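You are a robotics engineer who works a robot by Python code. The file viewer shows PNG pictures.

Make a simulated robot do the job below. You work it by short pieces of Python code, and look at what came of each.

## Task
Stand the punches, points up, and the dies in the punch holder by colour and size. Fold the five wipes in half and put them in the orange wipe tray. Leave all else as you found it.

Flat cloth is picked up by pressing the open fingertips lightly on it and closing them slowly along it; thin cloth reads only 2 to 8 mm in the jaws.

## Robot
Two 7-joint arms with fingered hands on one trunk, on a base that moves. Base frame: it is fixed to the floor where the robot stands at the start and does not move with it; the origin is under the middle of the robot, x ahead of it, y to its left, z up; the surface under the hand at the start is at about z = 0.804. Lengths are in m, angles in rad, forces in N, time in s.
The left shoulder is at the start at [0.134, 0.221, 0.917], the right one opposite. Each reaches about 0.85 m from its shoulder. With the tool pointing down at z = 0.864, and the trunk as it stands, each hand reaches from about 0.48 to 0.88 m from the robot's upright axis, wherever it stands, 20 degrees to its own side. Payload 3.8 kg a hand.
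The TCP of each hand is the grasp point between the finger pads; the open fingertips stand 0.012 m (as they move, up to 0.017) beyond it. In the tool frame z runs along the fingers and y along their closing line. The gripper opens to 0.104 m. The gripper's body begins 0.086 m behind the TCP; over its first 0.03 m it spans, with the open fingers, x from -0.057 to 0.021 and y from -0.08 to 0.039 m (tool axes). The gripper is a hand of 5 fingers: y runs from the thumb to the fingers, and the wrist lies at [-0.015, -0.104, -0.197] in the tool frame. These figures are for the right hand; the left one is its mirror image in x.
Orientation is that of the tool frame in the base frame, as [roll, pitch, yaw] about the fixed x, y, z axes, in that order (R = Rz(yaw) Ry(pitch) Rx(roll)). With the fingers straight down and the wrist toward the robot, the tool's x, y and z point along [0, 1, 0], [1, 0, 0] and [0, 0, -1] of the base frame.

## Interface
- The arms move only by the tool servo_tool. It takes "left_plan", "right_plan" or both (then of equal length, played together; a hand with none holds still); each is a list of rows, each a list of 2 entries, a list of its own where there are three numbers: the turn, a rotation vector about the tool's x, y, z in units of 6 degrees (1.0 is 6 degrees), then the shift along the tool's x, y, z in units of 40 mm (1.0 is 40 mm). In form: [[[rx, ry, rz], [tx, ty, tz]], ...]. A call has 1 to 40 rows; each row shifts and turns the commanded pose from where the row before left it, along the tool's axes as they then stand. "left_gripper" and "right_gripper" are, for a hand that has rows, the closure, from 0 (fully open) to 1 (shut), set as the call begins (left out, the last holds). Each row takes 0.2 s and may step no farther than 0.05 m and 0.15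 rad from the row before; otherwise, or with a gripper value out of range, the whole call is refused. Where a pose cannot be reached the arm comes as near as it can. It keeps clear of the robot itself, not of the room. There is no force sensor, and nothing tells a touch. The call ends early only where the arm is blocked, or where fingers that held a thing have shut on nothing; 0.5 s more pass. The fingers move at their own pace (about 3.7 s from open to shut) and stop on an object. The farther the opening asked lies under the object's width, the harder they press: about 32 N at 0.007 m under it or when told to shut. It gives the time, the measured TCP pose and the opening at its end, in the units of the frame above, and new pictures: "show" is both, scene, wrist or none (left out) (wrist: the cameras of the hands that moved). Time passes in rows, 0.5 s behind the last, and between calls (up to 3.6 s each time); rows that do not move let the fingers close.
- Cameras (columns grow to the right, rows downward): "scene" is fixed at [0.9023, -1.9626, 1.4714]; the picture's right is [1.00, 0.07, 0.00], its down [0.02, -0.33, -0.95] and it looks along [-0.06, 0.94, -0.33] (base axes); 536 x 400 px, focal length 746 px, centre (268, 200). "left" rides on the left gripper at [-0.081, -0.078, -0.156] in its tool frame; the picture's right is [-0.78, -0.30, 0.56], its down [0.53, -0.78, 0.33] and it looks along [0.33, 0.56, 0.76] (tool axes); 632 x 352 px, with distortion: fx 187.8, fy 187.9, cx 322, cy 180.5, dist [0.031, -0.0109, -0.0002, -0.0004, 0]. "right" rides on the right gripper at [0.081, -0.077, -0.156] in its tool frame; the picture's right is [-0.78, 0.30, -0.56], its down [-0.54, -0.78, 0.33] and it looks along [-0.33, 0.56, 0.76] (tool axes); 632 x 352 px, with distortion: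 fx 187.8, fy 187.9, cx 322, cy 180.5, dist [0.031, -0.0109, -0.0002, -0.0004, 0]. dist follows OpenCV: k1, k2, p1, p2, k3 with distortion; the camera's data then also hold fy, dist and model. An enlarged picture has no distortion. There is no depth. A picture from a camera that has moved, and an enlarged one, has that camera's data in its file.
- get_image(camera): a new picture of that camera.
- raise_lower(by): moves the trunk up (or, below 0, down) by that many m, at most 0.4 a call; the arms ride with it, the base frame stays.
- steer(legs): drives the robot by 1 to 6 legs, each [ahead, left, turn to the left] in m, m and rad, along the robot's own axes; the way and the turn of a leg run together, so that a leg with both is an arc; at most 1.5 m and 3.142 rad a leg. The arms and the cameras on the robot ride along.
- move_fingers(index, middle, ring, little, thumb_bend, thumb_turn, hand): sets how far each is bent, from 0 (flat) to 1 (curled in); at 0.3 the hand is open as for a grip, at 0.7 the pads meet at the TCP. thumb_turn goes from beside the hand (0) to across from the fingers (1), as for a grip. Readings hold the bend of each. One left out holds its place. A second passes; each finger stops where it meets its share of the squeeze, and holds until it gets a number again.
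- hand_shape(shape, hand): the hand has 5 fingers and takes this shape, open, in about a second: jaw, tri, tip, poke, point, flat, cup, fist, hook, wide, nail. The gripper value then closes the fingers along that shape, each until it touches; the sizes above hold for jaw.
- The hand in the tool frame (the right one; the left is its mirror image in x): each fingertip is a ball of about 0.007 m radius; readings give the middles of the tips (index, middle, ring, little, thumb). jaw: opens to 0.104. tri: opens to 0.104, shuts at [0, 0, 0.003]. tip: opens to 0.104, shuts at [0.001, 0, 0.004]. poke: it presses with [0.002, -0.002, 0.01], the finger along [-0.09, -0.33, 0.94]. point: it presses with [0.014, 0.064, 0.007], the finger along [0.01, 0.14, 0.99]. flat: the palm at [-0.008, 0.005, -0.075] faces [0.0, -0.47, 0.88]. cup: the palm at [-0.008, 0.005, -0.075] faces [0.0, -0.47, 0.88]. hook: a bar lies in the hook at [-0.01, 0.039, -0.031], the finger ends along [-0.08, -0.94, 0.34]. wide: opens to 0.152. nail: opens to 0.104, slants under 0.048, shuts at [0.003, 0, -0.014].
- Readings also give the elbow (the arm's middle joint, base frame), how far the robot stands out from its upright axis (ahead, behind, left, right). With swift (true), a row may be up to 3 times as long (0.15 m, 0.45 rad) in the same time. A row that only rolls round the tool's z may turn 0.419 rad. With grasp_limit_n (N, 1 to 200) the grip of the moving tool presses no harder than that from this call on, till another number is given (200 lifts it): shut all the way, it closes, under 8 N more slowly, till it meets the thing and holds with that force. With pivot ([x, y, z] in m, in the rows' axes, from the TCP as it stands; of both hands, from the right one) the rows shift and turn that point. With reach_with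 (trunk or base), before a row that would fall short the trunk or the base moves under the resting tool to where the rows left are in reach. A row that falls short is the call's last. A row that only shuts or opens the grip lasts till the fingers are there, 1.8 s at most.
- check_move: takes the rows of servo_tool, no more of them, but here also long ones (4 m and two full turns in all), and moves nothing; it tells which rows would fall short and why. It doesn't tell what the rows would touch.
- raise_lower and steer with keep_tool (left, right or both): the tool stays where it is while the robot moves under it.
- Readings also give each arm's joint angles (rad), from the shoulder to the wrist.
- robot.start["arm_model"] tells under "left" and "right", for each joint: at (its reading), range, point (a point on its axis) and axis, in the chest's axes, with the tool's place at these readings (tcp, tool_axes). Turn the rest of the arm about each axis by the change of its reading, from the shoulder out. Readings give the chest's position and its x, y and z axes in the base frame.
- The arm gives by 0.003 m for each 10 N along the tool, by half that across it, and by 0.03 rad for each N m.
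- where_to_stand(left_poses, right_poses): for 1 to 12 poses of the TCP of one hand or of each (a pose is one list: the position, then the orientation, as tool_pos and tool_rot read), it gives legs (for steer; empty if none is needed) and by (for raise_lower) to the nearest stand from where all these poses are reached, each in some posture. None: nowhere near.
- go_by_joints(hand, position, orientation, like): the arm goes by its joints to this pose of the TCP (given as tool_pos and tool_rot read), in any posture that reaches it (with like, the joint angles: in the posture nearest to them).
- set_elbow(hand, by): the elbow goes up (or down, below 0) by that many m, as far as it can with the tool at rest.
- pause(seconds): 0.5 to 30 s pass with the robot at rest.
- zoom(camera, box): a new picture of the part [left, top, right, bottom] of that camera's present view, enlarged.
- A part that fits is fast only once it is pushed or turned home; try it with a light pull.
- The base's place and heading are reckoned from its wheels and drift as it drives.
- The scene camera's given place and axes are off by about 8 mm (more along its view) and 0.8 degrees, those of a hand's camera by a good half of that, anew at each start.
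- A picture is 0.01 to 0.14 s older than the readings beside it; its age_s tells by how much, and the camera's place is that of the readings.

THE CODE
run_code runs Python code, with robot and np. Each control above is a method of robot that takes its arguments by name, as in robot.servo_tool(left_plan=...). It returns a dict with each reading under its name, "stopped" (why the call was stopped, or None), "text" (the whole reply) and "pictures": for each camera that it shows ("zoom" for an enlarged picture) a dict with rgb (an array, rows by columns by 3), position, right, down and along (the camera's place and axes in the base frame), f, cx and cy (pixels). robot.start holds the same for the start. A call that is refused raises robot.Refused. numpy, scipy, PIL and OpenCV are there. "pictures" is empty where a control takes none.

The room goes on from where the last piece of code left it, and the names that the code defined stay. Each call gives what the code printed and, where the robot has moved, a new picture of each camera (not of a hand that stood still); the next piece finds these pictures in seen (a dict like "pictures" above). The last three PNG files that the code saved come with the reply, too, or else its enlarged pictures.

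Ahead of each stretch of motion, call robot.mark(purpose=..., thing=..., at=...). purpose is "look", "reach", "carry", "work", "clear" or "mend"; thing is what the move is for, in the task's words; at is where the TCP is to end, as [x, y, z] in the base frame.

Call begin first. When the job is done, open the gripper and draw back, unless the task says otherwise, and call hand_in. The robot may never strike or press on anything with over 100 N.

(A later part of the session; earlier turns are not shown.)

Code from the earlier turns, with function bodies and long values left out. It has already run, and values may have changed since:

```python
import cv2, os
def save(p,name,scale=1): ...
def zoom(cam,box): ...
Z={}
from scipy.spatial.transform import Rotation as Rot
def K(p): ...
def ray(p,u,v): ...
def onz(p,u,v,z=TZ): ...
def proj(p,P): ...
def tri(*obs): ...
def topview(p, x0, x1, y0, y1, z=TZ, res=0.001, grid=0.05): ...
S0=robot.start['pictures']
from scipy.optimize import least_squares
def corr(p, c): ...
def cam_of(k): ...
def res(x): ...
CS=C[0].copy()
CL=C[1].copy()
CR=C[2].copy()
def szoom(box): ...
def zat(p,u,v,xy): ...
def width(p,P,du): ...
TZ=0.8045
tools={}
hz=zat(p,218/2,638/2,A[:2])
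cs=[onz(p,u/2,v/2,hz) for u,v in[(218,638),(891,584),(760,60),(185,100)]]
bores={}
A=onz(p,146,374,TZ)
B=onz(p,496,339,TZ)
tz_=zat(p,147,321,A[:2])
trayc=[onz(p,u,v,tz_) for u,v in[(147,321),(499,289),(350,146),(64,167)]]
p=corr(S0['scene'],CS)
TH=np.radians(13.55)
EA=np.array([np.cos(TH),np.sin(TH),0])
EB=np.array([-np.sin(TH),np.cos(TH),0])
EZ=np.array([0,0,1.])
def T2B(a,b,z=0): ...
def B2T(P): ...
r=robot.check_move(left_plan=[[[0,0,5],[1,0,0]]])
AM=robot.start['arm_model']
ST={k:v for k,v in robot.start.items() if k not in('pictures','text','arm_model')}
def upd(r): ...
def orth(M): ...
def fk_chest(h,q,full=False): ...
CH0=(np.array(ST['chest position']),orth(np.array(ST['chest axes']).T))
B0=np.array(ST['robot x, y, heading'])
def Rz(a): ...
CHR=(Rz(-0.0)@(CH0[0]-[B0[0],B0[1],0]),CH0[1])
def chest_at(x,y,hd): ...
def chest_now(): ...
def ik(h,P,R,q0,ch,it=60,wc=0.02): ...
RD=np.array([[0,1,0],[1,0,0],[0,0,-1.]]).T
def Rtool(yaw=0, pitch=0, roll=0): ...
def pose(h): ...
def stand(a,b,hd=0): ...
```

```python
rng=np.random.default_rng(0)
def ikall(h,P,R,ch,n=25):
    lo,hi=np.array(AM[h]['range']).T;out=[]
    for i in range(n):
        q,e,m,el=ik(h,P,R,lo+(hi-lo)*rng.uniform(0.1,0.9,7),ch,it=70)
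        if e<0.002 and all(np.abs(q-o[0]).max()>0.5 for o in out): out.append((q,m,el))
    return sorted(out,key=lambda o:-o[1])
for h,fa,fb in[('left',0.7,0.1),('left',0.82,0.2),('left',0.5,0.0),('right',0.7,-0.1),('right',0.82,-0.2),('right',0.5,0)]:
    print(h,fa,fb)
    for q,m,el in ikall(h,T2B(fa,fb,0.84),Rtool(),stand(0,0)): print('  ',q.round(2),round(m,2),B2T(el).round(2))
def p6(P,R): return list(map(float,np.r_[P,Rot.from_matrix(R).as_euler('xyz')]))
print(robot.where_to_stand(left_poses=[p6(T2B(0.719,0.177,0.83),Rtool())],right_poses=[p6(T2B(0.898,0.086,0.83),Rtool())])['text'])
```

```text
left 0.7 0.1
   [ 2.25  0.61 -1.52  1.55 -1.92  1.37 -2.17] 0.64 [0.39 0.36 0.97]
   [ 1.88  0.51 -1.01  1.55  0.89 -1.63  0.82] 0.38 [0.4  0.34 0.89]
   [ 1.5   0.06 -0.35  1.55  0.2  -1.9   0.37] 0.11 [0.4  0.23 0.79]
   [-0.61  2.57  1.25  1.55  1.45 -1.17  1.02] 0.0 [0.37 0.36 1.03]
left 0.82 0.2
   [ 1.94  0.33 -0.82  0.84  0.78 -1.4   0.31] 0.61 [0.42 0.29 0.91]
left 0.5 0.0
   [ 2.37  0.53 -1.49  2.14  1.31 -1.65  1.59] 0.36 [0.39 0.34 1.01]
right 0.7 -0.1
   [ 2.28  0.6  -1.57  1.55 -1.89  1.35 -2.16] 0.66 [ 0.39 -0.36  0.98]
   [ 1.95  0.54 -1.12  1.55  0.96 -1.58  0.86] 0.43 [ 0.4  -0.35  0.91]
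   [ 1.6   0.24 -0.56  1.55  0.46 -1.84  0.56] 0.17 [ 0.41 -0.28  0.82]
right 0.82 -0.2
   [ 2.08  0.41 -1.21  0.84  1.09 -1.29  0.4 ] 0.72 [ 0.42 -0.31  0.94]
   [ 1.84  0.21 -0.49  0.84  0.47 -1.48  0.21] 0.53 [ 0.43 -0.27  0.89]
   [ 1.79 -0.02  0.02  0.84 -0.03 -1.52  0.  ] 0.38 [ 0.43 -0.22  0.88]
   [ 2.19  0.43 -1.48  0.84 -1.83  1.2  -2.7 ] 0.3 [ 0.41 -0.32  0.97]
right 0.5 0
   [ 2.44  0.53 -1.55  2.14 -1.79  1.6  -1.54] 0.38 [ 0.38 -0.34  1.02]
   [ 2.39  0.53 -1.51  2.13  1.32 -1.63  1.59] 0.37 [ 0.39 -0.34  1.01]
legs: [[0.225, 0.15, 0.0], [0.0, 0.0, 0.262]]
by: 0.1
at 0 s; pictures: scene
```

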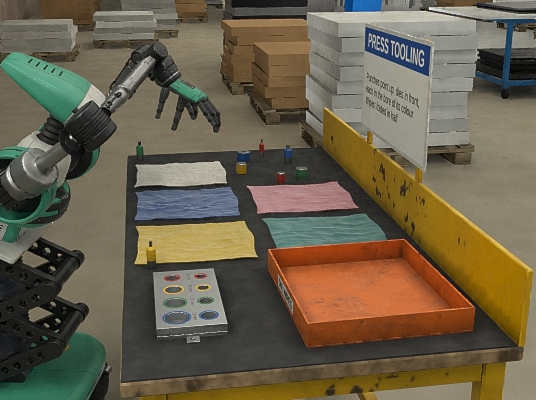

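```python
p=Z['base']
def sym(p,uv1,uv2):
    f=lambda x:np.r_[proj(p,[x[0],x[1],x[2]])[0]-uv1,proj(p,[x[0],-x[1],x[2]])[0]-uv2]
    return least_squares(f,[0.2,0.1,0.7]).x
print(sym(p,np.array([256,172])/1.5,np.array([180,262])/1.5),sym(p,np.array([269,326])/1.5,np.array([197,440])/1.5))
o,d=ray(p,318/1.5,460/1.5);print('base front',o+d*(0-o[1])/d[1])
QA=np.array([2.28,0.6,-1.57,1.55,-1.89,1.35,-2.16]);QB=np.array([2.1,0.55,-1.3,1.55,1.1,-1.5,1.0])
def tst(h,a,b,z,st,yaw=0,pitch=0,q0=None):
    q,e,m,el=ik(h,T2B(a,b,z),Rtool(yaw,pitch),q0 if q0 is not None else (QA if h=='right' else QB),stand(*st))
    return '%s (%.2f,%.2f,%.2f) yaw %d: err %.3f margin %.2f q %s elbow %s'%(h,a,b,z,yaw,e,m,q.round(2),B2T(el).round(2))
for st in[(0.09,0.15),(0.09,0.22)]:
    print(st)
    for h,a,b,y in[('right',0.898,0.086,10),('left',0.719,0.177,-15),('left',0.747,0.324,0),('right',0.825,0.048,10),('left',0.816,0.359,0),('right',0.89,0.268,20)]:
        for z in(0.83,0.93): print(tst(h,a,b,z,st,y))
st=(-0.08,-0.76)
for h in('left','right'):
    for a,b in[(0.457,-0.667),(0.457,-0.849),(0.517,-0.76)]: print(tst(h,a,b,0.85,st,0))
```

```text
[0.1951 0.1119 0.5933] [0.1954 0.119  0.4132]
base front [0.2738 0.     0.326 ]
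(0.09, 0.15)
right (0.90,0.09,0.83) yaw 10: err 0.000 margin 0.32 q [ 2.22  0.21 -1.58  0.8  -1.74  1.14 -2.68] elbow [ 0.51 -0.1   0.97]
right (0.90,0.09,0.93) yaw 10: err 0.000 margin 0.08 q [ 2.37 -0.01 -1.49  0.36 -1.66  1.28 -2.92] elbow [ 0.5  -0.04  1.02]
left (0.72,0.18,0.83) yaw -15: err 0.000 margin 0.58 q [ 2.11  0.58 -1.35  1.78  1.18 -1.42  0.93] elbow [0.49 0.51 0.95]
left (0.72,0.18,0.93) yaw -15: err 0.000 margin 0.47 q [ 2.3   0.51 -1.3   1.62  1.34 -1.53  0.84] elbow [0.48 0.49 1.  ]
left (0.75,0.32,0.83) yaw 0: err 0.000 margin 0.55 q [ 2.07  0.88 -1.31  1.81  1.16 -1.45  0.9 ] elbow [0.43 0.58 0.93]
left (0.75,0.32,0.93) yaw 0: err 0.000 margin 0.42 q [ 2.28  0.79 -1.29  1.64  1.3  -1.58  0.81] elbow [0.44 0.56 0.98]
right (0.82,0.05,0.83) yaw 10: err 0.000 margin 0.55 q [ 2.24  0.56 -1.55  1.38 -1.82  1.22 -2.45] elbow [ 0.48 -0.2   0.97]
right (0.82,0.05,0.93) yaw 10: err 0.000 margin 0.43 q [ 2.37  0.47 -1.47  1.19 -1.73  1.37 -2.57] elbow [ 0.48 -0.18  1.01]
left (0.82,0.36,0.83) yaw 0: err 0.000 margin 0.63 q [ 2.03  0.78 -1.26  1.49  1.14 -1.38  0.68] elbow [0.46 0.55 0.93]
left (0.82,0.36,0.93) yaw 0: err 0.000 margin 0.49 q [ 2.23  0.68 -1.25  1.31  1.23 -1.52  0.59] elbow [0.47 0.53 0.98]
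right (0.89,0.27,0.83) yaw 20: err 0.042 margin 0.14 q [ 2.19 -0.26 -1.53  0.35 -1.71  1.1  -2.82] elbow [0.5  0.03 0.96]
right (0.89,0.27,0.93) yaw 20: err 0.061 margin 0.15 q [ 2.33 -0.25 -1.46  0.35 -1.69  1.23 -2.84] elbow [0.49 0.03 1.  ]
(0.09, 0.22)
right (0.90,0.09,0.83) yaw 10: err 0.000 margin 0.25 q [ 2.21  0.38 -1.55  0.91 -1.72  1.14 -2.75] elbow [ 0.5  -0.08  0.97]
right (0.90,0.09,0.93) yaw 10: err 0.000 margin 0.08 q [ 2.35  0.22 -1.48  0.59 -1.66  1.29 -2.93] elbow [ 0.5  -0.04  1.01]
left (0.72,0.18,0.83) yaw -15: err 0.000 margin 0.57 q [ 2.15  0.37 -1.4   1.65  1.15 -1.43  1.02] elbow [0.51 0.52 0.96]
left (0.72,0.18,0.93) yaw -15: err 0.000 margin 0.47 q [ 2.33  0.31 -1.33  1.48  1.31 -1.53  0.91] elbow [0.5  0.5  1.01]
left (0.75,0.32,0.83) yaw 0: err 0.000 margin 0.52 q [ 2.13  0.7  -1.38  1.76  1.13 -1.48  1.04] elbow [0.47 0.61 0.95]
left (0.75,0.32,0.93) yaw 0: err 0.000 margin 0.42 q [ 2.33  0.62 -1.35  1.6   1.29 -1.59  0.94] elbow [0.47 0.59 1.  ]
right (0.82,0.05,0.83) yaw 10: err 0.000 margin 0.43 q [ 2.21  0.72 -1.52  1.42 -1.8   1.21 -2.57] elbow [ 0.46 -0.17  0.96]
right (0.82,0.05,0.93) yaw 10: err 0.000 margin 0.32 q [ 2.35  0.62 -1.44  1.23 -1.71  1.37 -2.68] elbow [ 0.47 -0.15  1.  ]
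left (0.82,0.36,0.83) yaw 0: err 0.000 margin 0.60 q [ 2.07  0.63 -1.31  1.47  1.1  -1.41  0.81] elbow [0.48 0.59 0.94]
left (0.82,0.36,0.93) yaw 0: err 0.000 margin 0.48 q [ 2.26  0.54 -1.29  1.29  1.22 -1.53  0.71] elbow [0.48 0.57 0.99]
right (0.89,0.27,0.83) yaw 20: err 0.000 margin 0.07 q [ 2.21 -0.17 -1.52  0.36 -1.65  1.11 -2.93] elbow [0.5  0.08 0.97]
right (0.89,0.27,0.93) yaw 20: err 0.042 margin 0.11 q [ 2.35 -0.17 -1.46  0.35 -1.64  1.25 -2.89] elbow [0.5  0.07 1.01]
left (0.46,-0.67,0.85) yaw 0: err 0.000 margin 0.34 q [ 2.28  0.84 -1.4   2.18  1.28 -1.61  1.31] elbow [ 0.27 -0.34  0.98]
left (0.46,-0.85,0.85) yaw 0: err 0.000 margin 0.39 q [ 2.39  0.22 -1.52  1.78  1.3  -1.61  1.56] elbow [ 0.33 -0.51  1.02]
left (0.52,-0.76,0.85) yaw 0: err 0.000 margin 0.44 q [ 2.29  0.47 -1.48  1.81  1.22 -1.57  1.32] elbow [ 0.32 -0.43  0.99]
right (0.46,-0.67,0.85) yaw 0: err 0.000 margin 0.45 q [ 2.46  0.19 -1.59  1.76 -1.79  1.56 -1.57] elbow [ 0.32 -1.01  1.04]
right (0.46,-0.85,0.85) yaw 0: err 0.000 margin 0.34 q [ 2.35  0.82 -1.48  2.17 -1.83  1.57 -1.81] elbow [ 0.27 -1.18  0.99]
right (0.52,-0.76,0.85) yaw 0: err 0.000 margin 0.50 q [ 2.38  0.47 -1.57  1.81 -1.86  1.5  -1.79] elbow [ 0.31 -1.09  1.01]
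at 0 s; pictures: none, as the robot has not moved
```

```python
from scipy.spatial.transform import Slerp
def dense(P0,R0,wps,blend=0.04):
    # wps: list of (P,R) or (P,R,speed factor); rounded corners
    Ps=[np.array(P0,float)]+[np.array(w[0],float) for w in wps]
    Rs=[R0]
    for w in wps: Rs.append(Rs[-1] if w[1] is None else w[1])
    sp=[w[2] if len(w)>2 else 1.0 for w in wps]
    n=len(wps);N=60
    us=np.linspace(0,n,n*N+1)
    def lin(u):
        i=min(int(u),n-1);return Ps[i]+(Ps[i+1]-Ps[i])*(u-i)
    L=[np.linalg.norm(Ps[i+1]-Ps[i]) for i in range(n)]
    out=[]
    for u in us:
        p=lin(u)
        for k in range(1,n):
            if min(L[k-1],L[k])<1e-6: continue
            b=min(blend,0.45*L[k-1],0.45*L[k]);u0=k-b/L[k-1];u1=k+b/L[k]
            if u0<u<u1:
                t=0.5*(u-u0)/(k-u0) if u<k else 0.5+0.5*(u-k)/(u1-k)
                p=(1-t)**2*lin(u0)+2*t*(1-t)*Ps[k]+t*t*lin(u1)
        out.append(p)
    rr=Slerp(np.arange(n+1),Rot.from_matrix(np.array(Rs)))(us)
    return np.array(out),rr,np.array([sp[min(int(u-1e-9),n-1)] for u in us[1:]])
def timing(P,rr,sp,vmax=0.04,wmax=0.12,acc=0.016):
    dl=np.linalg.norm(np.diff(P,axis=0),axis=1);da=(rr[:-1].inv()*rr[1:]).magnitude()
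    ds=np.maximum(np.maximum(dl,da*vmax/wmax),1e-9)
    v=np.r_[0,np.minimum(sp[:-1],sp[1:])*vmax,0]
    for i in range(len(ds)): v[i+1]=min(v[i+1],np.sqrt(v[i]**2+2*acc*ds[i]))
    for i in range(len(ds)-1,-1,-1): v[i]=min(v[i],np.sqrt(v[i+1]**2+2*acc*ds[i]))
    return np.r_[0,np.cumsum(2*ds/np.maximum(v[:-1]+v[1:],1e-9))]
def sample(P,rr,t,n):
    ts=np.linspace(0,t[-1],n+1);t=t+np.arange(len(t))*1e-12
    Q=np.stack([np.interp(ts,t,P[:,k]) for k in range(3)],1)
    return Q,Slerp(t,rr)(np.clip(ts,t[0],t[-1])).as_matrix()
def torows(Q,Rm):
    return [[list(map(float,Rot.from_matrix(Rm[i].T@Rm[i+1]).as_rotvec()/np.radians(6))),list(map(float,Rm[i].T@(Q[i+1]-Q[i])/0.04))] for i in range(len(Q)-1)]
ZR=[[0.,0,0],[0.,0,0]]
def plan(L=None,R=None,blend=0.04,vmax=0.04,nmin=1,sync=False,delay=None,hold=0):
    d={};tr={}
    for h,w in(('left',L),('right',R)):
        if w is None: continue
        if len(w)==0: d[h]=None;continue
        P,rr,sp=dense(*pose(h),w,blend);d[h]=(P,rr,timing(P,rr,sp,vmax))
    ns={h:(max(nmin,int(np.ceil(v[2][-1]))) if v else nmin) for h,v in d.items()}
    if sync: ns={h:max(ns.values()) for h in ns}
    rows={}
    for h,v in d.items():
        if v is None: rows[h]=[ZR]*ns[h];continue
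        tr[h]=sample(*v,ns[h]);rows[h]=[ZR]*((delay or {}).get(h,0))+torows(*tr[h])
    n=max(len(r) for r in rows.values())+hold
    return {h+'_plan':r+[ZR]*(n-len(r)) for h,r in rows.items()},tr
def brief(r=None):
    s='t=%.1f'%ST['time_s']
    if r is not None and r.get('stopped'): s+=' STOPPED: %s'%r['stopped']
    for h in('left','right'):
        P,R=pose(h);rv=np.degrees(Rot.from_matrix(R@Rtool().T).as_rotvec())
        s+='\n %s T%s rot%s w=%.4f q=%s'%(h,B2T(P),np.r_[rv@EA,rv@EB,rv[2]].round(1),ST[h+'_gripper_width'],np.round(ST[h+'_joint angles'],2))
    b=ST['robot x, y, heading'];s+='\n base T%s hd %.2f'%(B2T(b[:2])[:2],np.degrees(b[2]-TH))
    print(s)
def clos(w): return float(np.clip(1-w/0.104,0,1))
def move(L=None,R=None,lg=None,rg=None,dry=False,limit=None,check=True,**kw):
    pl,tr=plan(L,R,**kw)
    n=len(list(pl.values())[0]);assert n<=40,n
    if check or dry:
        c=robot.check_move(**pl)
        if dry or 'every row is in reach' not in c['text']:
            print(n,'rows;',c['text']);return None
    if lg is not None: pl['left_gripper']=lg
    if rg is not None: pl['right_gripper']=rg
    if limit is not None: pl['grasp_limit_n']=limit
    r=upd(robot.servo_tool(**pl));print(n,'rows',end=' ');brief(r)
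    if r.get('stopped'): print(r['text'])
    return r
def leg_to(a,b,hd=0):
    x,y,h=ST['robot x, y, heading'];d=Rz(-h)@(T2B(a,b)-[x,y,0]);th=TH+np.radians(hd)-h
    if abs(th)<1e-4: return [float(d[0]),float(d[1]),0.0]
    V=np.array([[np.sin(th),-(1-np.cos(th))],[1-np.cos(th),np.sin(th)]])/th
    v=np.linalg.solve(V,d[:2]);return [float(v[0]),float(v[1]),float(th)]
def drive(a,b,hd=0):
    r=upd(robot.steer(legs=[leg_to(a,b,hd)]));brief(r);return r
def mark(purpose,thing,at): robot.mark(purpose=purpose,thing=thing,at=[float(round(x,4)) for x in at])
OBJ={'ydie':B2T([0.6577,0.3404]),'gdie':B2T([0.8531,0.2938]),'rdie':B2T([0.7905,0.2395]),'bpunch':B2T([0.8023,0.4687]),
     'bdie':B2T([0.6502,0.493]),'rpunch':B2T([0.709,0.541]),'gpunch':B2T([0.294,0.48]),'ypunch':B2T([0.55,-0.503])}
print(OBJ)
mark('reach','yellow die',T2B(*OBJ['ydie'][:2],0.83))
drive(0.06,0.03)
r=upd(robot.hand_shape(shape='tri',hand='left'));print(r['text'])
r=upd(robot.hand_shape(shape='tri',hand='right'));print(ST['right_fingertips'],ST['right_bend'])
```

```text
{'ydie': array([0.7191, 0.1768, 0.    ]), 'gdie': array([0.8982, 0.0857, 0.    ]), 'rdie': array([0.8246, 0.0476, 0.    ]), 'bpunch': array([0.8898, 0.2677, 0.    ]), 'bdie': array([0.7476, 0.3269, 0.    ]), 'rpunch': array([0.816 , 0.3598, 0.    ]), 'gpunch': array([0.3983, 0.3978, 0.    ]), 'ypunch': array([ 0.4168, -0.6179,  0.    ])}
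t=1.6
 left T[0.5008 0.4378 0.9718] rot[-0.3  0.1  0.2] w=0.1037 q=[-0.75  1.47  2.09  2.03  1.7  -1.77  0.38]
 right T[0.6273 0.0533 1.0251] rot[ 0.4  0.2 -0.5] w=0.1037 q=[ 2.66  0.3  -1.42  1.46 -1.6   1.72 -1.97]
 base T[0.0657 0.0293] hd -0.37
time_s: 2.5
left_tool_pos: [0.3841, 0.5422, 0.9724]
left_tool_rot: [-3.142, 0.005, 1.808]
left_gripper_width: 0.1019
left_shape: tri
left_bend: [0.31, 0.3, 0.92, 0.92, 0.3, 0.97]
left_fingertips: [[-0.0087, 0.0579, 0.0029], [0.0098, 0.0589, 0.0044], [0.025, -0.0076, -0.0499], [0.0359, -0.0083, -0.0568], [0.0006, -0.06, 0.0023]]
left_joint angles: [-0.752, 1.468, 2.091, 2.028, 1.703, -1.768, 0.38]
left_elbow: [0.0571, 0.573, 0.929]
right_tool_pos: [0.5971, 0.1982, 1.0253]
right_tool_rot: [-3.14, -0.007, 1.799]
right_gripper_width: 0.1037
right_shape: jaw
right_bend: [0.3, 0.3, 0.3, 0.3, 0.3, 0.97]
right_fingertips: [[0.0061, 0.0585, 0.0028], [-0.0107, 0.0586, 0.0037], [-0.0287, 0.0594, 0.0002], [-0.043, 0.0572, -0.0185], [0.0002, -0.0596, 0.0023]]
right_joint angles: [2.663, 0.295, -1.415, 1.464, -1.595, 1.717, -1.967]
right_elbow: [0.473, -0.1428, 1.091]
trunk travel left (down, up): [-0.035, 0.421]
robot x, y, heading: [0.057, 0.0439, 0.23]
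stands out: [0.64, 0.38, 0.58, 0.36]
chest position: [0.1512, 0.0665, 0.9349]
chest axes: [[0.8721, 0.2079, -0.443], [-0.2319, 0.9727, -0.0001], [0.4309, 0.1029, 0.8965]]
[[0.0099, 0.0577, 0.0027], [-0.0096, 0.0591, 0.0034], [-0.0255, -0.0076, -0.0495], [-0.0372, -0.0083, -0.056], [0.0001, -0.0602, 0.0024]] [0.31, 0.3, 0.92, 0.92, 0.3, 0.97]
at 3 s; pictures: scene, right, left
```

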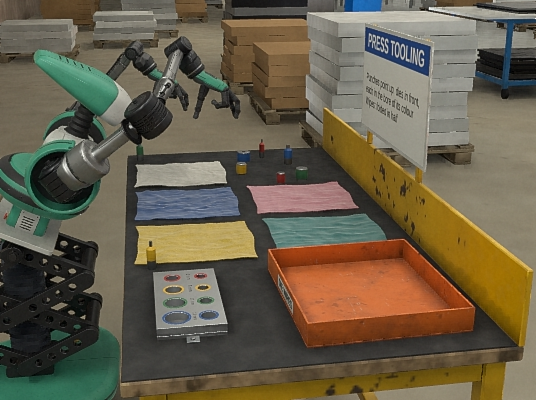

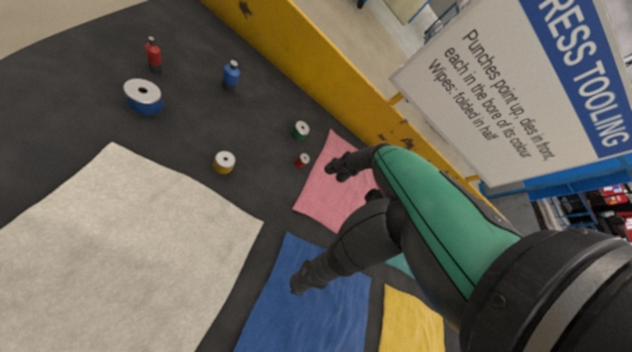

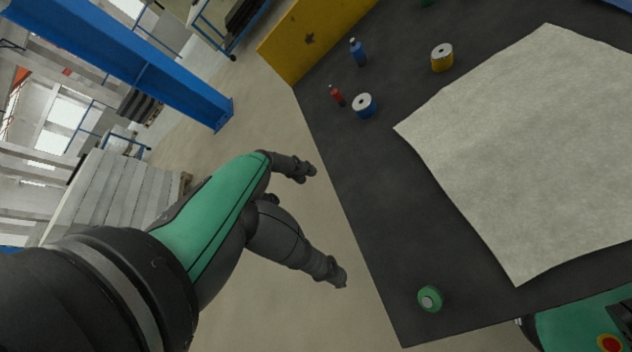

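```python
from scipy.ndimage import map_coordinates,gaussian_filter
MOD={'rdie':dict(r=.0125),'ydie':dict(r=.0160),'gdie':dict(r=.0187),'bdie':dict(r=.0218),
     'rpunch':dict(r=.0088,rt=.003),'ypunch':dict(r=.0104,rt=.004),'gpunch':dict(r=.012,rt=.005),'bpunch':dict(r=.0137,rt=.006)}
for n,m in MOD.items():
    m.update(dict(z0=.0018,z1=.0305,h=.033) if 'die' in n else dict(z0=.0212,z1=.0473,z2=.0537,h=.0652))
def colour(rgb,c):
    a=gaussian_filter(rgb.astype(float),(0.7,0.7,0));R,G,B=a[...,0],a[...,1],a[...,2]
    v={'r':R-np.maximum(G,B),'y':(R+G)/2-B,'g':G-np.maximum(R,B*0.9),'b':B-R}[c]
    return v
def circ(c,ax,r,ang,ref):
    e1=ref-ax*(ref@ax);e1/=np.linalg.norm(e1);e2=np.cross(ax,e1)
    rad=np.outer(np.cos(ang),e1)+np.outer(np.sin(ang),e2)
    return c+r*rad,np.cross(ax,rad),rad
def outline(n,X,cam,ax=EZ,m=None):
    # boundary points of the coloured area, with a tangent and a direction that points out of it
    m=m or MOD[n];r=m['r'];v=cam-X;dh=np.linalg.norm(v-ax*(v@ax));al=np.arccos(min(r/dh,0.99))
    P=[];T=[];O=[]
    an=np.linspace(-al,al,40)*0.92
    p,t,rad=circ(X+ax*m['z0'],ax,r,an,v);P.append(p);T.append(t);O.append(np.tile(-ax,(40,1)))
    if 'die' in n:
        p,t,rad=circ(X+ax*m['z1'],ax,r,an,v);P.append(p);T.append(t);O.append(np.tile(ax,(40,1)))
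    else:
        el=np.arctan2(v@ax-m['z1'],dh)
        if el>np.radians(45):
            p,t,rad=circ(X+ax*m['z1'],ax,r,np.linspace(al,2*np.pi-al,40),v);P.append(p);T.append(t);O.append(rad)
        p,t,rad=circ(X+ax*m['z2'],ax,m['rt'],an[::4],v);P.append(p);T.append(t);O.append(np.tile(ax,(10,1)))
    for s in(-1,1):
        p,t,rad=circ(X,ax,r,np.array([s*al]),v);zs=np.linspace(m['z0']+.002,m['z1']-.002,25)
        P.append(p+np.outer(zs,ax));T.append(np.tile(ax,(25,1)));O.append(np.tile(rad,(25,1)))
    return np.vstack(P),np.vstack(T),np.vstack(O)
def find_edges(p,img,P,T,O,k,minstep=10):
    uv=proj(p,P);t=proj(p,P+T*1e-4)-uv;o=proj(p,P+O*1e-4)-uv
    nn=np.stack([t[:,1],-t[:,0]],1);nn/=np.linalg.norm(nn,axis=1)[:,None]+1e-12;nn*=np.sign((nn*o).sum(1))[:,None]
    s=np.arange(-k-2,k+2.01,0.25);xy=uv[:,None]+s[None,:,None]*nn[:,None]
    pr=map_coordinates(img,[xy[...,1]-0.5,xy[...,0]-0.5],order=1,mode='nearest')
    g=pr[:,:-16]-pr[:,16:];sg=s[8:-8]
    g2=-np.gradient(pr,axis=1)[:,8:-8]*4+g/4
    j=g2.argmax(1);ii=np.arange(len(P))
    H,W=img.shape
    ok=(g[ii,j]>minstep)&(j>0)&(j<len(sg)-1)&(uv[:,0]>3)&(uv[:,1]>3)&(uv[:,0]<W-3)&(uv[:,1]<H-3)
    return uv+sg[j][:,None]*nn,nn,ok
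def fit_tool(n,views,X,free=(0,1,2),ax=EZ,ks=(25,12,6,3),tilt=False,draw=None):
    X=np.array(X,float);imgs=[colour(p['rgb'],n[0]) for p in views];ax=np.array(ax,float)
    def app(x):
        Y=X.copy();Y[list(free)]+=x[:len(free)]
        a=Rot.from_rotvec([x[-2]*30,x[-1]*30,0]).apply(ax) if tilt else ax
        return Y,a
    for k in ks:
        E=[find_edges(p,im,*outline(n,X,p['position'],ax),k) for p,im in zip(views,imgs)]
        def f(x):
            Y,a=app(x);r=[]
            for p,(e,nn,ok) in zip(views,E):
                o=outline(n,Y,p['position'],a)[0]
                if len(o)!=len(e): o=outline(n,X,p['position'],ax)[0]+(Y-X)
                r.append(((proj(p,o)-e)*nn).sum(1)[ok])
            return np.concatenate(r)
        s=least_squares(f,np.zeros(len(free)+2*tilt),loss='cauchy',f_scale=max(0.7,k/6),x_scale=1e-3,diff_step=None)
        X,ax=app(s.x)
    info=(len(s.fun),round(float(np.median(np.abs(s.fun))),2))
    if draw is not None:
        for p in views: draw.append(overlay(p,outline(n,X,p['position'],ax)[0]))
    return (X,ax,info) if tilt else (X,info)
def overlay(p,P,sc=2,crop=True,col=(255,0,255),mar=45):
    im=cv2.resize(p['rgb'],None,fx=sc,fy=sc,interpolation=cv2.INTER_CUBIC);im=(255*(im/255.)**0.75).astype(np.uint8)
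    uv=proj(p,P)*sc
    for u,v in uv: cv2.circle(im,(int(u),int(v)),1,col,-1)
    if crop:
        a=np.clip(uv.min(0)-mar,0,None).astype(int);b=(uv.max(0)+mar).astype(int);im=im[a[1]:b[1],a[0]:b[0]]
    return im
def sheet(ims,name,W=1400):
    x=y=rh=0;pos=[]
    for im in ims:
        if x+im.shape[1]>W and x>0: x=0;y+=rh+4;rh=0
        pos.append((x,y));x+=im.shape[1]+4;rh=max(rh,im.shape[0])
    out=np.zeros((y+rh,max(p[0]+i.shape[1] for p,i in zip(pos,ims)),3),np.uint8)
    for (x,y),im in zip(pos,ims): out[y:y+im.shape[0],x:x+im.shape[1]]=im
    save(out,name)
CC={'scene':CS,'left':CL,'right':CR}
def campose(cam):
    return corr(robot.get_image(camera=cam)['pictures'][cam],CC[cam])
def zat3(cam,P,mag=6,base=None):
    p=base or campose(cam);u,v=proj(p,P)[0];H,W=p['rgb'].shape[:2];w=W/mag/2;h=H/mag/2
    u=np.clip(u,w,W-w);v=np.clip(v,h,H-h)
    raw=zoom(cam,[int(round(x)) for x in(u-w,v-h,u+w,v+h)]);q=corr(raw,CC[cam]);q['raw']=raw;q['cam']=cam
    return q
VIEWS={}
pb={c:campose(c) for c in('scene','left','right')}
dr=[]
for n in['ydie','rdie','gdie','bdie','rpunch','bpunch','gpunch']:
    X=T2B(*OBJ[n][:2],TZ);out=[]
    for c in('left','right','scene'):
        u,v=proj(pb[c],X+[0,0,.02])[0]
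        if not(5<u<pb[c]['rgb'].shape[1]-5 and 5<v<pb[c]['rgb'].shape[0]-5): continue
        q=zat3(c,X+[0,0,.02],6,pb[c]);VIEWS[(n,c,1)]=q
        Y,info=fit_tool(n,[q],X,free=(0,1),draw=dr);out.append((c,B2T(Y)[:2],info))
    print(n,out)
sheet(dr,'a.png')
```

```text
ydie [('left', array([0.7188, 0.1792]), (130, 0.55)), ('right', array([0.7176, 0.1775]), (129, 0.26)), ('scene', array([0.7179, 0.1706]), (128, 0.3))]
rdie [('right', array([0.8231, 0.0499]), (127, 0.27)), ('scene', array([0.8236, 0.0443]), (128, 0.27))]
gdie [('right', array([0.8963, 0.0883]), (123, 0.46)), ('scene', array([0.8969, 0.0815]), (129, 0.49))]
bdie [('left', array([0.7457, 0.3303]), (130, 0.74)), ('right', array([0.7456, 0.3285]), (128, 0.55)), ('scene', array([0.7459, 0.3189]), (130, 0.37))]
rpunch [('left', array([0.8135, 0.3643]), (100, 0.3)), ('right', array([0.8143, 0.3627]), (100, 0.51)), ('scene', array([0.8141, 0.3515]), (100, 0.23))]
bpunch [('left', array([0.8884, 0.2702]), (100, 0.28)), ('right', array([0.888 , 0.2683]), (100, 0.51)), ('scene', array([0.8879, 0.2585]), (99, 0.25))]
gpunch [('left', array([0.3988, 0.4036]), (140, 0.67)), ('scene', array([0.3989, 0.3901]), (99, 0.49))]
at 3 s; pictures: a.png
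```

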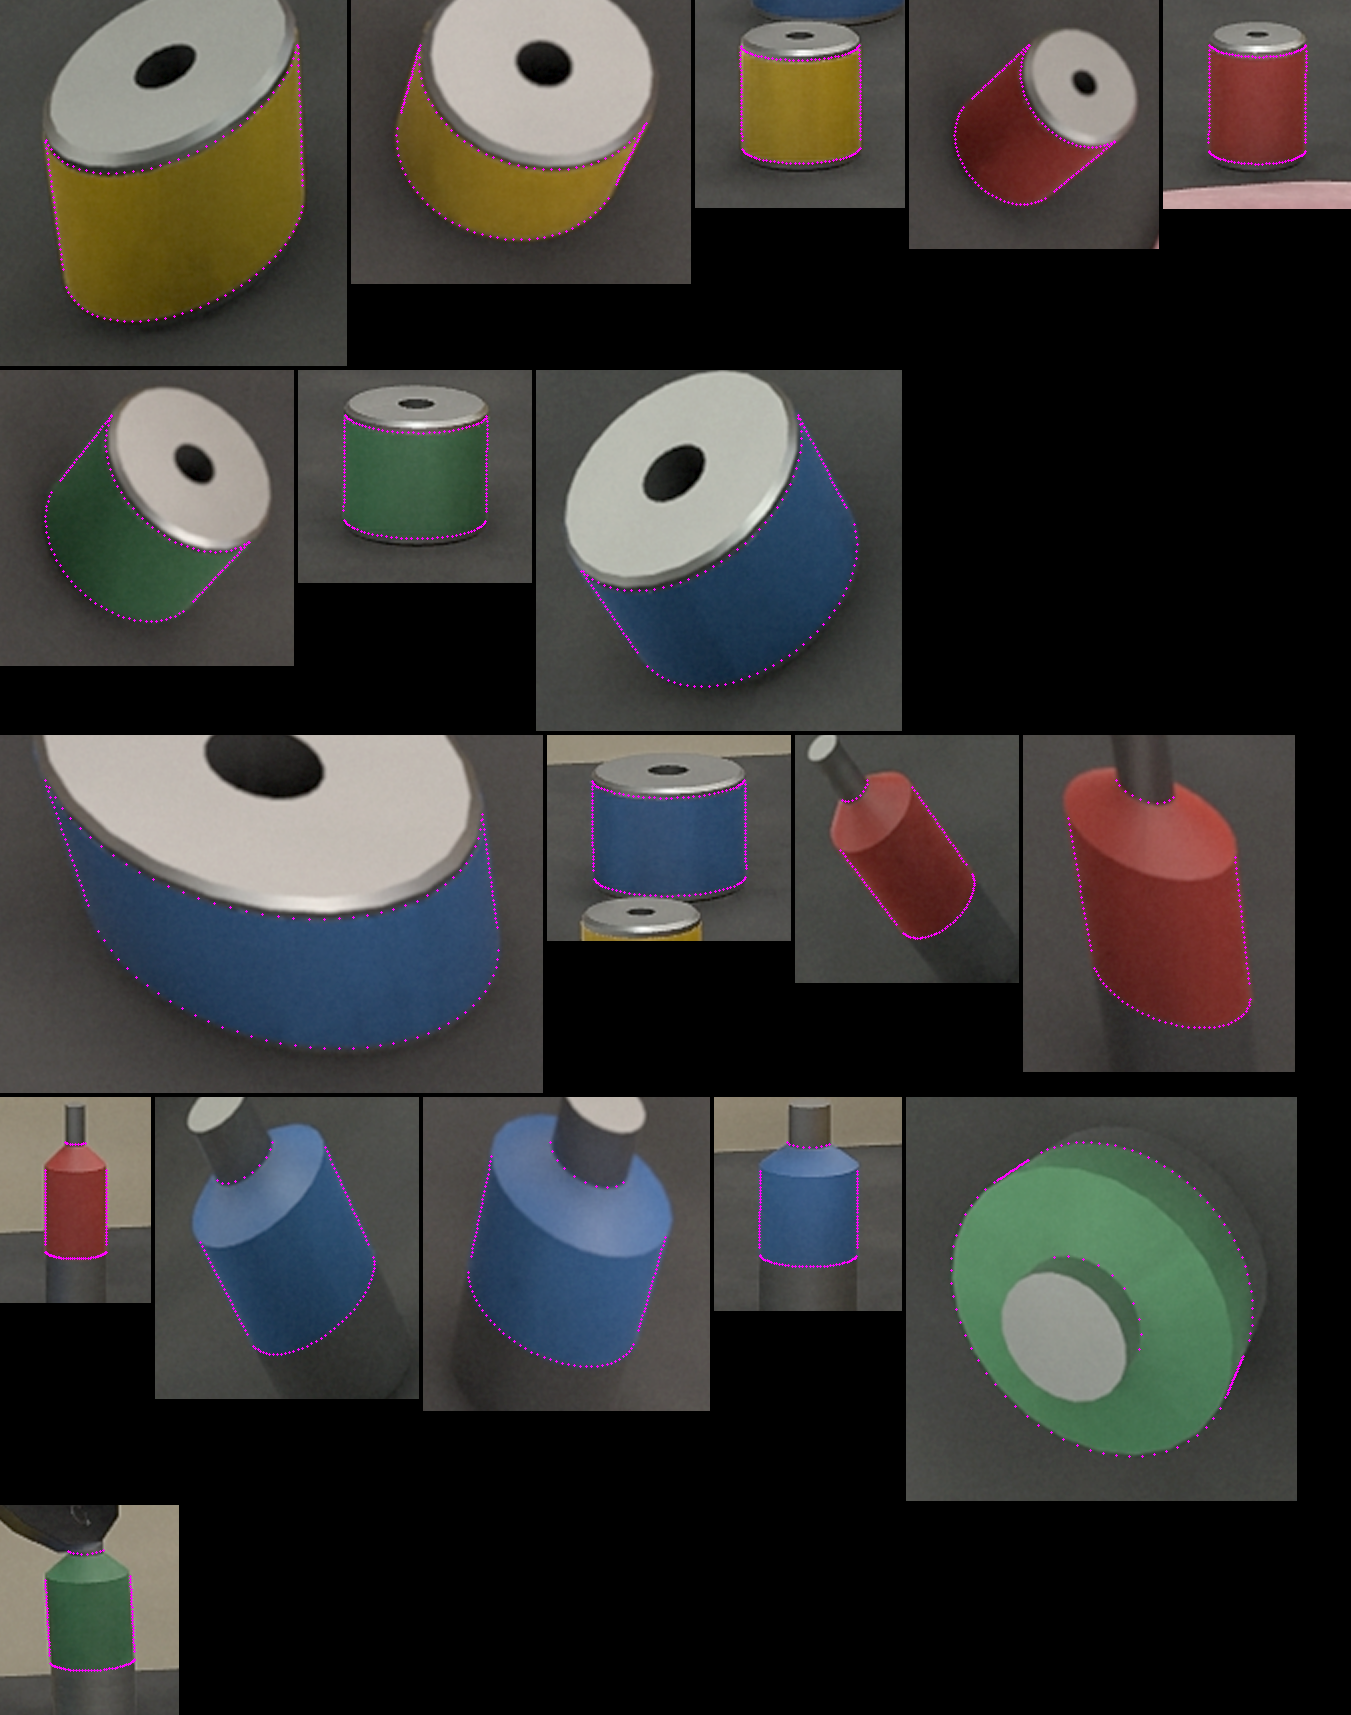

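```python
ch=chest_now()
for tgt in[(0.62,0.33,0.97),(0.66,0.30,0.96),(0.58,0.40,0.97)]:
    q1,e,m,el=ik('left',T2B(*tgt),Rtool(-5),QB,ch);q0=np.array(ST['left_joint angles']);print(tgt,q1.round(2),e,m)
    for s in np.linspace(0,1,7):
        p,r,pts,axs=fk_chest('left',q0+(q1-q0)*s,True)
        print('   ',B2T(ch[0]+ch[1]@p).round(2),B2T(ch[0]+ch[1]@pts[3]).round(2),B2T(ch[0]+ch[1]@pts[6]).round(2),(ch[1]@r[:,2]).round(2))
```

```text
(0.62, 0.33, 0.97) [ 2.26  1.22 -1.07  1.86  1.51 -1.69  0.54] 2.35819984274188e-16 0.3161667023789074
    [0.5  0.44 0.97] [0.19 0.54 0.93] [0.43 0.45 1.13] [ 0. -0. -1.]
    [0.51 0.45 0.96] [0.19 0.54 0.91] [0.44 0.48 1.11] [ 0.03 -0.1  -1.  ]
    [0.53 0.45 0.94] [0.21 0.54 0.89] [0.46 0.49 1.09] [ 0.05 -0.19 -0.98]
    [0.56 0.42 0.93] [0.24 0.54 0.88] [0.49 0.47 1.08] [ 0.05 -0.24 -0.97]
    [0.58 0.38 0.94] [0.28 0.53 0.88] [0.52 0.44 1.08] [ 0.03 -0.23 -0.97]
    [0.61 0.35 0.95] [0.31 0.52 0.91] [0.54 0.39 1.1 ] [ 0.01 -0.15 -0.99]
    [0.62 0.33 0.97] [0.32 0.51 0.96] [0.55 0.35 1.12] [ 0.  0. -1.]
(0.66, 0.3, 0.96) [ 2.27  1.09 -1.15  1.78  1.45 -1.64  0.58] 2.4904459054231457e-16 0.36754506795135833
    [0.5  0.44 0.97] [0.19 0.54 0.93] [0.43 0.45 1.13] [ 0. -0. -1.]
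    [0.51 0.46 0.95] [0.19 0.54 0.9 ] [0.44 0.49 1.1 ] [ 0.04 -0.12 -0.99]
    [0.53 0.46 0.93] [0.21 0.54 0.87] [0.46 0.5  1.07] [ 0.07 -0.24 -0.97]
    [0.57 0.43 0.91] [0.25 0.53 0.86] [0.5  0.49 1.05] [ 0.07 -0.32 -0.94]
    [0.61 0.37 0.92] [0.29 0.52 0.87] [0.55 0.44 1.06] [ 0.04 -0.32 -0.95]
    [0.64 0.32 0.93] [0.33 0.51 0.91] [0.58 0.37 1.08] [ 0.01 -0.21 -0.98]
    [0.66 0.3  0.96] [0.35 0.5  0.97] [0.59 0.32 1.11] [ 0.  0. -1.]
(0.58, 0.4, 0.97) [ 2.12  1.42 -0.88  1.89  1.59 -1.71  0.38] 3.840773094814994e-16 0.2974376552357778
    [0.5  0.44 0.97] [0.19 0.54 0.93] [0.43 0.45 1.13] [ 0. -0. -1.]
    [0.51 0.44 0.96] [0.2  0.54 0.92] [0.44 0.46 1.12] [ 0.02 -0.06 -1.  ]
    [0.52 0.44 0.96] [0.21 0.54 0.91] [0.45 0.47 1.11] [ 0.03 -0.1  -0.99]
    [0.54 0.43 0.95] [0.23 0.54 0.9 ] [0.47 0.46 1.1 ] [ 0.03 -0.11 -0.99]
    [0.56 0.41 0.95] [0.25 0.54 0.91] [0.49 0.45 1.11] [ 0.02 -0.1  -0.99]
    [0.57 0.4  0.96] [0.26 0.54 0.92] [0.5  0.43 1.11] [ 0.01 -0.06 -1.  ]
    [0.58 0.4  0.97] [0.26 0.54 0.94] [0.51 0.42 1.12] [ 0.  0. -1.]
at 3 s; pictures: none, as the robot has not moved
```

```python
for n,v in{'ydie':(.718,.178),'rdie':(.8231,.0499),'gdie':(.8963,.0883),'bdie':(.7456,.329),'rpunch':(.814,.363),'bpunch':(.888,.269),'gpunch':(.3988,.403)}.items(): OBJ[n]=np.array([*v,TZ])
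mark('reach','yellow die',T2B(0.718,0.178,0.835))
q1=ik('left',T2B(0.62,0.33,0.97),Rtool(-5),QB,chest_now())[0]
g=p6(T2B(0.62,0.33,0.97),Rtool(-5))
r=upd(robot.go_by_joints(hand='left',position=g[:3],orientation=g[3:],like=list(map(float,q1))));brief(r)
mark('reach','red die',T2B(0.823,0.05,0.835))
move(R=[(T2B(0.815,0.05,0.92),Rtool(0)),(T2B(0.823,0.05,0.872),Rtool(0),0.7)],rg=clos(0.056))
print(ST['right_fingertips'])
```

```text
t=9.3
 left T[0.6207 0.3295 0.9699] rot[-0.2 -0.1 -4.9] w=0.1019 q=[ 2.2   1.2  -0.99  1.87  1.49 -1.71  0.55]
 right T[0.6268 0.0528 1.0253] rot[ 0.4  0.1 -0.5] w=0.1022 q=[ 2.65  0.29 -1.4   1.46 -1.61  1.73 -1.97]
 base T[0.0657 0.0293] hd -0.37
10 rows t=12.4
 left T[0.6207 0.3295 0.9697] rot[-0.1 -0.1 -5.1] w=0.1019 q=[ 2.19  1.2  -0.99  1.87  1.49 -1.71  0.54]
 right T[0.8223 0.0498 0.8726] rot[ 0.  -0.1  0. ] w=0.0547 q=[ 2.32  0.06 -1.59  0.87 -1.82  1.31 -2.3 ]
 base T[0.0657 0.0293] hd -0.37
[[0.0091, 0.0344, 0.0041], [-0.0087, 0.0346, 0.0046], [-0.0251, -0.0071, -0.0557], [-0.0362, -0.0075, -0.0623], [-0.0002, -0.0358, 0.0027]]
at 12 s; pictures: scene, right, left
```

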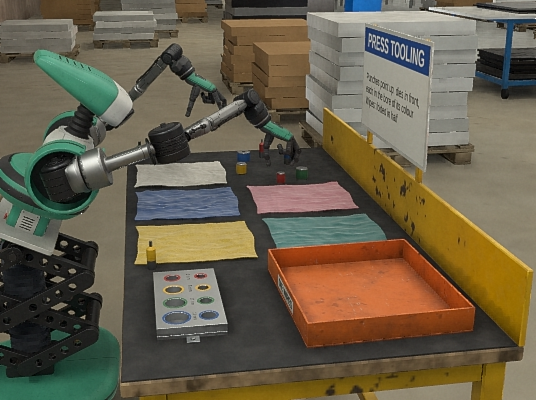

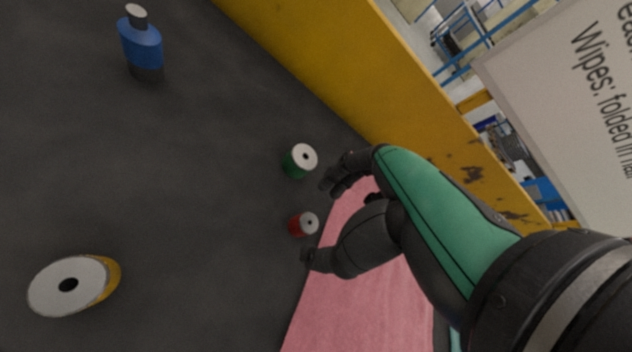

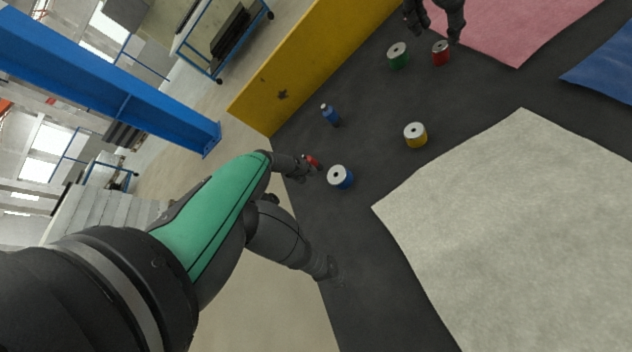

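```python
def survey(names,cams,tag,dr=None,mag=6):
    pb={c:campose(c) for c in cams}
    for n in names:
        X=T2B(*OBJ[n]);out=[]
        for c in cams:
            u,v=proj(pb[c],X+[0,0,.02])[0]
            if not(5<u<pb[c]['rgb'].shape[1]-5 and 5<v<pb[c]['rgb'].shape[0]-5): continue
            dist=np.dot(X-pb[c]['position'],pb[c]['along'])
            q=zat3(c,X+[0,0,.025],min(mag,max(2.5,dist*24)),pb[c]);VIEWS[(n,c,tag)]=q
            try:
                Y,info=fit_tool(n,[q],X,free=(0,1),draw=dr);out.append((c,B2T(Y)[:2],info));FIT[(n,c,tag)]=Y
            except Exception as e: out.append((c,'fail'))
        print(n,out)
FIT={}
def tips_w(h):
    P,R=pose(h);return P+np.array(ST[h+'_fingertips'])@R.T
def tipview(cam,h,mag=5,idx=(0,1,4),extra=None):
    q=zat3(cam,pose(h)[0],mag);pts=[]
    for t in tips_w(h)[list(idx)]:
        v=t-q['position'];v/=np.linalg.norm(v)
        pts.append(circ(t,v,0.007,np.linspace(0,2*np.pi,24),np.array([.3,.2,.9]))[0])
    if extra is not None: pts.append(extra)
    return overlay(q,np.vstack(pts),mar=90)
dr=[]
survey(['rdie','gdie','ydie','bpunch','bdie'],['right','left'],2)
sheet([tipview(c,'right',m) for c,m in(('right',3),('left',5),('scene',6))],'a.png')
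```

```text
rdie [('right', array([0.8251, 0.0485]), (129, 0.49)), ('left', array([0.8241, 0.0495]), (127, 0.48))]
gdie [('right', array([0.8984, 0.0867]), (125, 0.77)), ('left', array([0.8971, 0.088 ]), (129, 0.77))]
ydie [('right', array([0.7198, 0.1763]), (130, 0.43)), ('left', array([0.7184, 0.1781]), (129, 0.46))]
bpunch [('right', array([0.8907, 0.2668]), (100, 0.86)), ('left', array([0.8879, 0.2679]), (100, 0.24))]
bdie [('left', array([0.7465, 0.3281]), (127, 0.28))]
at 12 s; pictures: a.png
```

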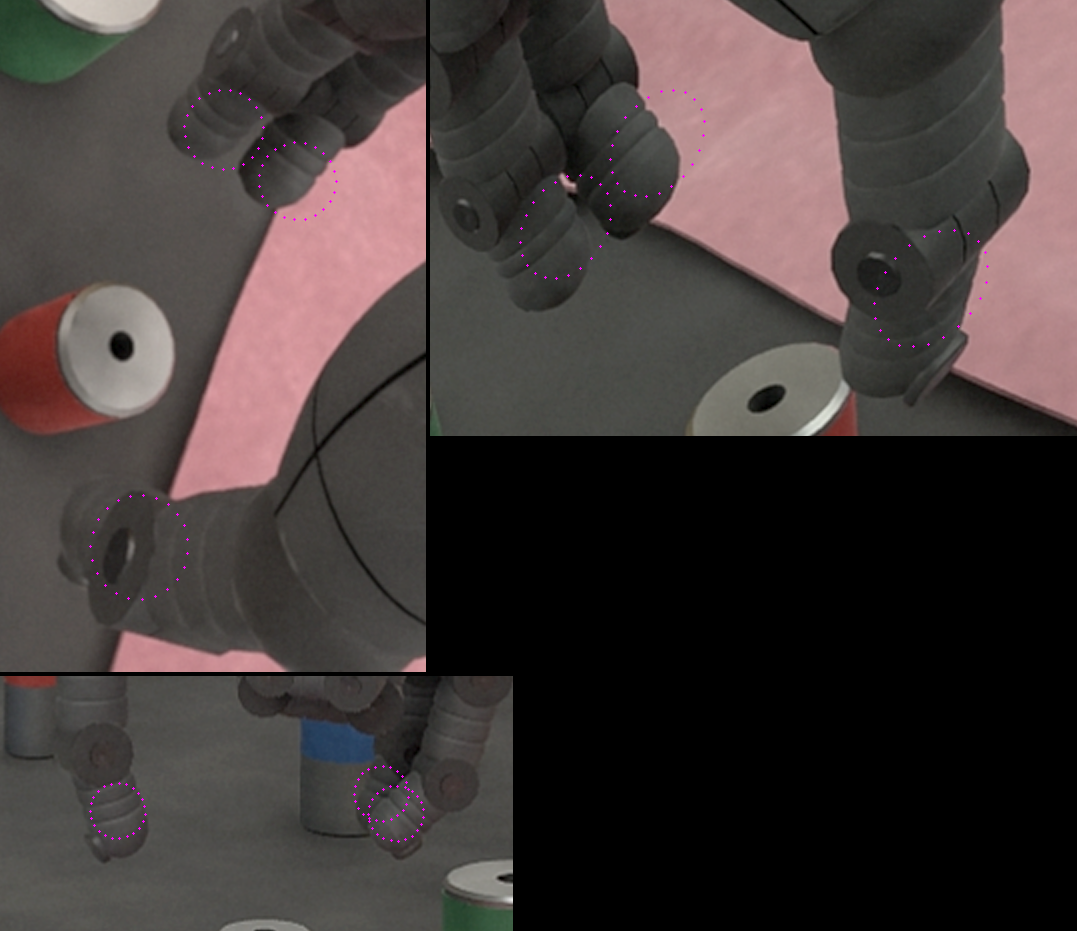

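```python
qs={c:zat3(c,pose('right')[0],m) for c,m in(('right',3),('left',5),('scene',6))}
tw=tips_w('right')
obs=[('right',0,(-19,1)),('right',1,(-20,-10)),('right',4,(-31,-21)),('left',0,(-20,46)),('left',1,(-27,52)),('left',4,(-40,57)),('scene',4,(4,19)),('scene',1,(2,12))]
f=lambda d:np.concatenate([(proj(qs[c],tw[i]+d)-proj(qs[c],tw[i]))[0]-np.array(o)/2 for c,i,o in obs])
s=least_squares(f,np.zeros(3),x_scale=1e-3);print(B2T(s.x),s.fun.round(1))
for h in('left','right'):
    raw=robot.get_image(camera=h)['pictures'][h];print(h,'camera shift in tool axes',pose(h)[1].T@(corr(raw,CC[h])['position']-raw['position']))
```

```text
[ 0.002   0.0036 -0.0057] [-5.7 -5.4 -5.5 -0.3 -2.  -0.8 -0.3 -0.9  2.2 -2.8  4.1 -3.8  0.7 -0.7  1.4  2.8]
left camera shift in tool axes [-0.0016 -0.0031 -0.0026]
right camera shift in tool axes [0.0021 0.0036 0.0072]
at 12 s; pictures: 068_zoom.png, 070_zoom.png, 072_zoom.png
```

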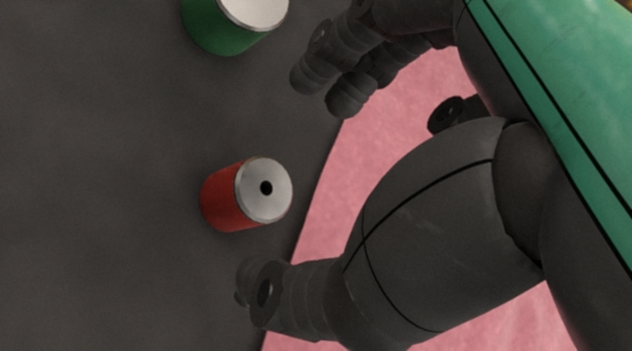

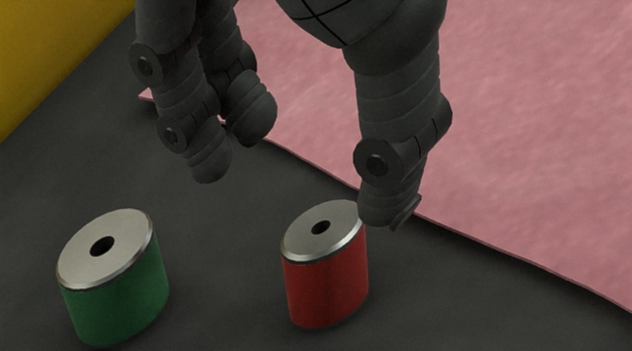

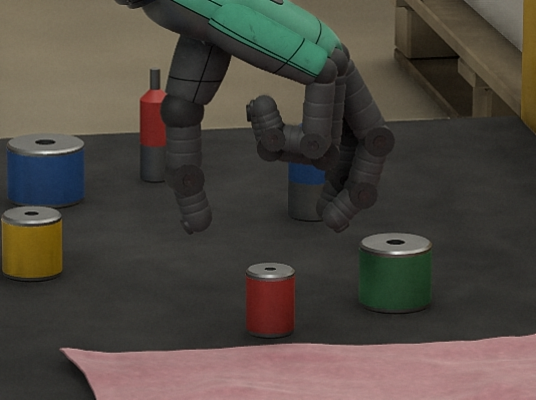

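```python
def grip(h,c,limit=None,n=1):
    kw={h+'_plan':[ZR]*n,h+'_gripper':c}
    if limit: kw['grasp_limit_n']=limit
    r=upd(robot.servo_tool(**kw));brief(r);print(ST[h+'_fingertips'],ST[h+'_bend']);return r
move(R=[(T2B(0.823,0.047,0.835),Rtool(0),0.5)])
grip('right',1.0,15)
dr=[];survey(['rdie'],['right','left','scene'],3,dr)
sheet([zat3(c,pose('right')[0],m)['rgb'] for c,m in(('right',3),('scene',6))]+dr,'a.png')
```

```text
4 rows t=13.5
 left T[0.6208 0.3295 0.9697] rot[-0.1 -0.1 -5.1] w=0.1019 q=[ 2.2   1.2  -0.99  1.87  1.49 -1.71  0.54]
 right T[0.823  0.0476 0.8349] rot[ 0.  -0.1  0. ] w=0.0547 q=[ 2.27  0.1  -1.62  0.95 -1.86  1.27 -2.24]
 base T[0.0657 0.0293] hd -0.37
t=15.8
 left T[0.6208 0.3295 0.9696] rot[-0.1 -0.1 -5.1] w=0.1019 q=[ 2.2   1.2  -0.99  1.87  1.49 -1.71  0.54]
 right T[0.8229 0.0479 0.835 ] rot[ 0.  -0.1  0. ] w=0.0176 q=[ 2.27  0.1  -1.62  0.95 -1.86  1.27 -2.24]
 base T[0.0657 0.0293] hd -0.37
[[0.0092, 0.0128, 0.0038], [-0.0075, 0.0158, 0.0042], [-0.0251, -0.008, -0.0615], [-0.0363, -0.007, -0.0657], [-0.0001, -0.0169, 0.003]] [0.65, 0.63, 0.99, 1.0, 0.63, 1.0]
rdie [('right', array([0.8244, 0.0485]), (83, 0.77)), ('left', array([0.8235, 0.0495]), (85, 0.24)), ('scene', array([0.8226, 0.0447]), (124, 0.48))]
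at 16 s; pictures: scene, right, a.png
```

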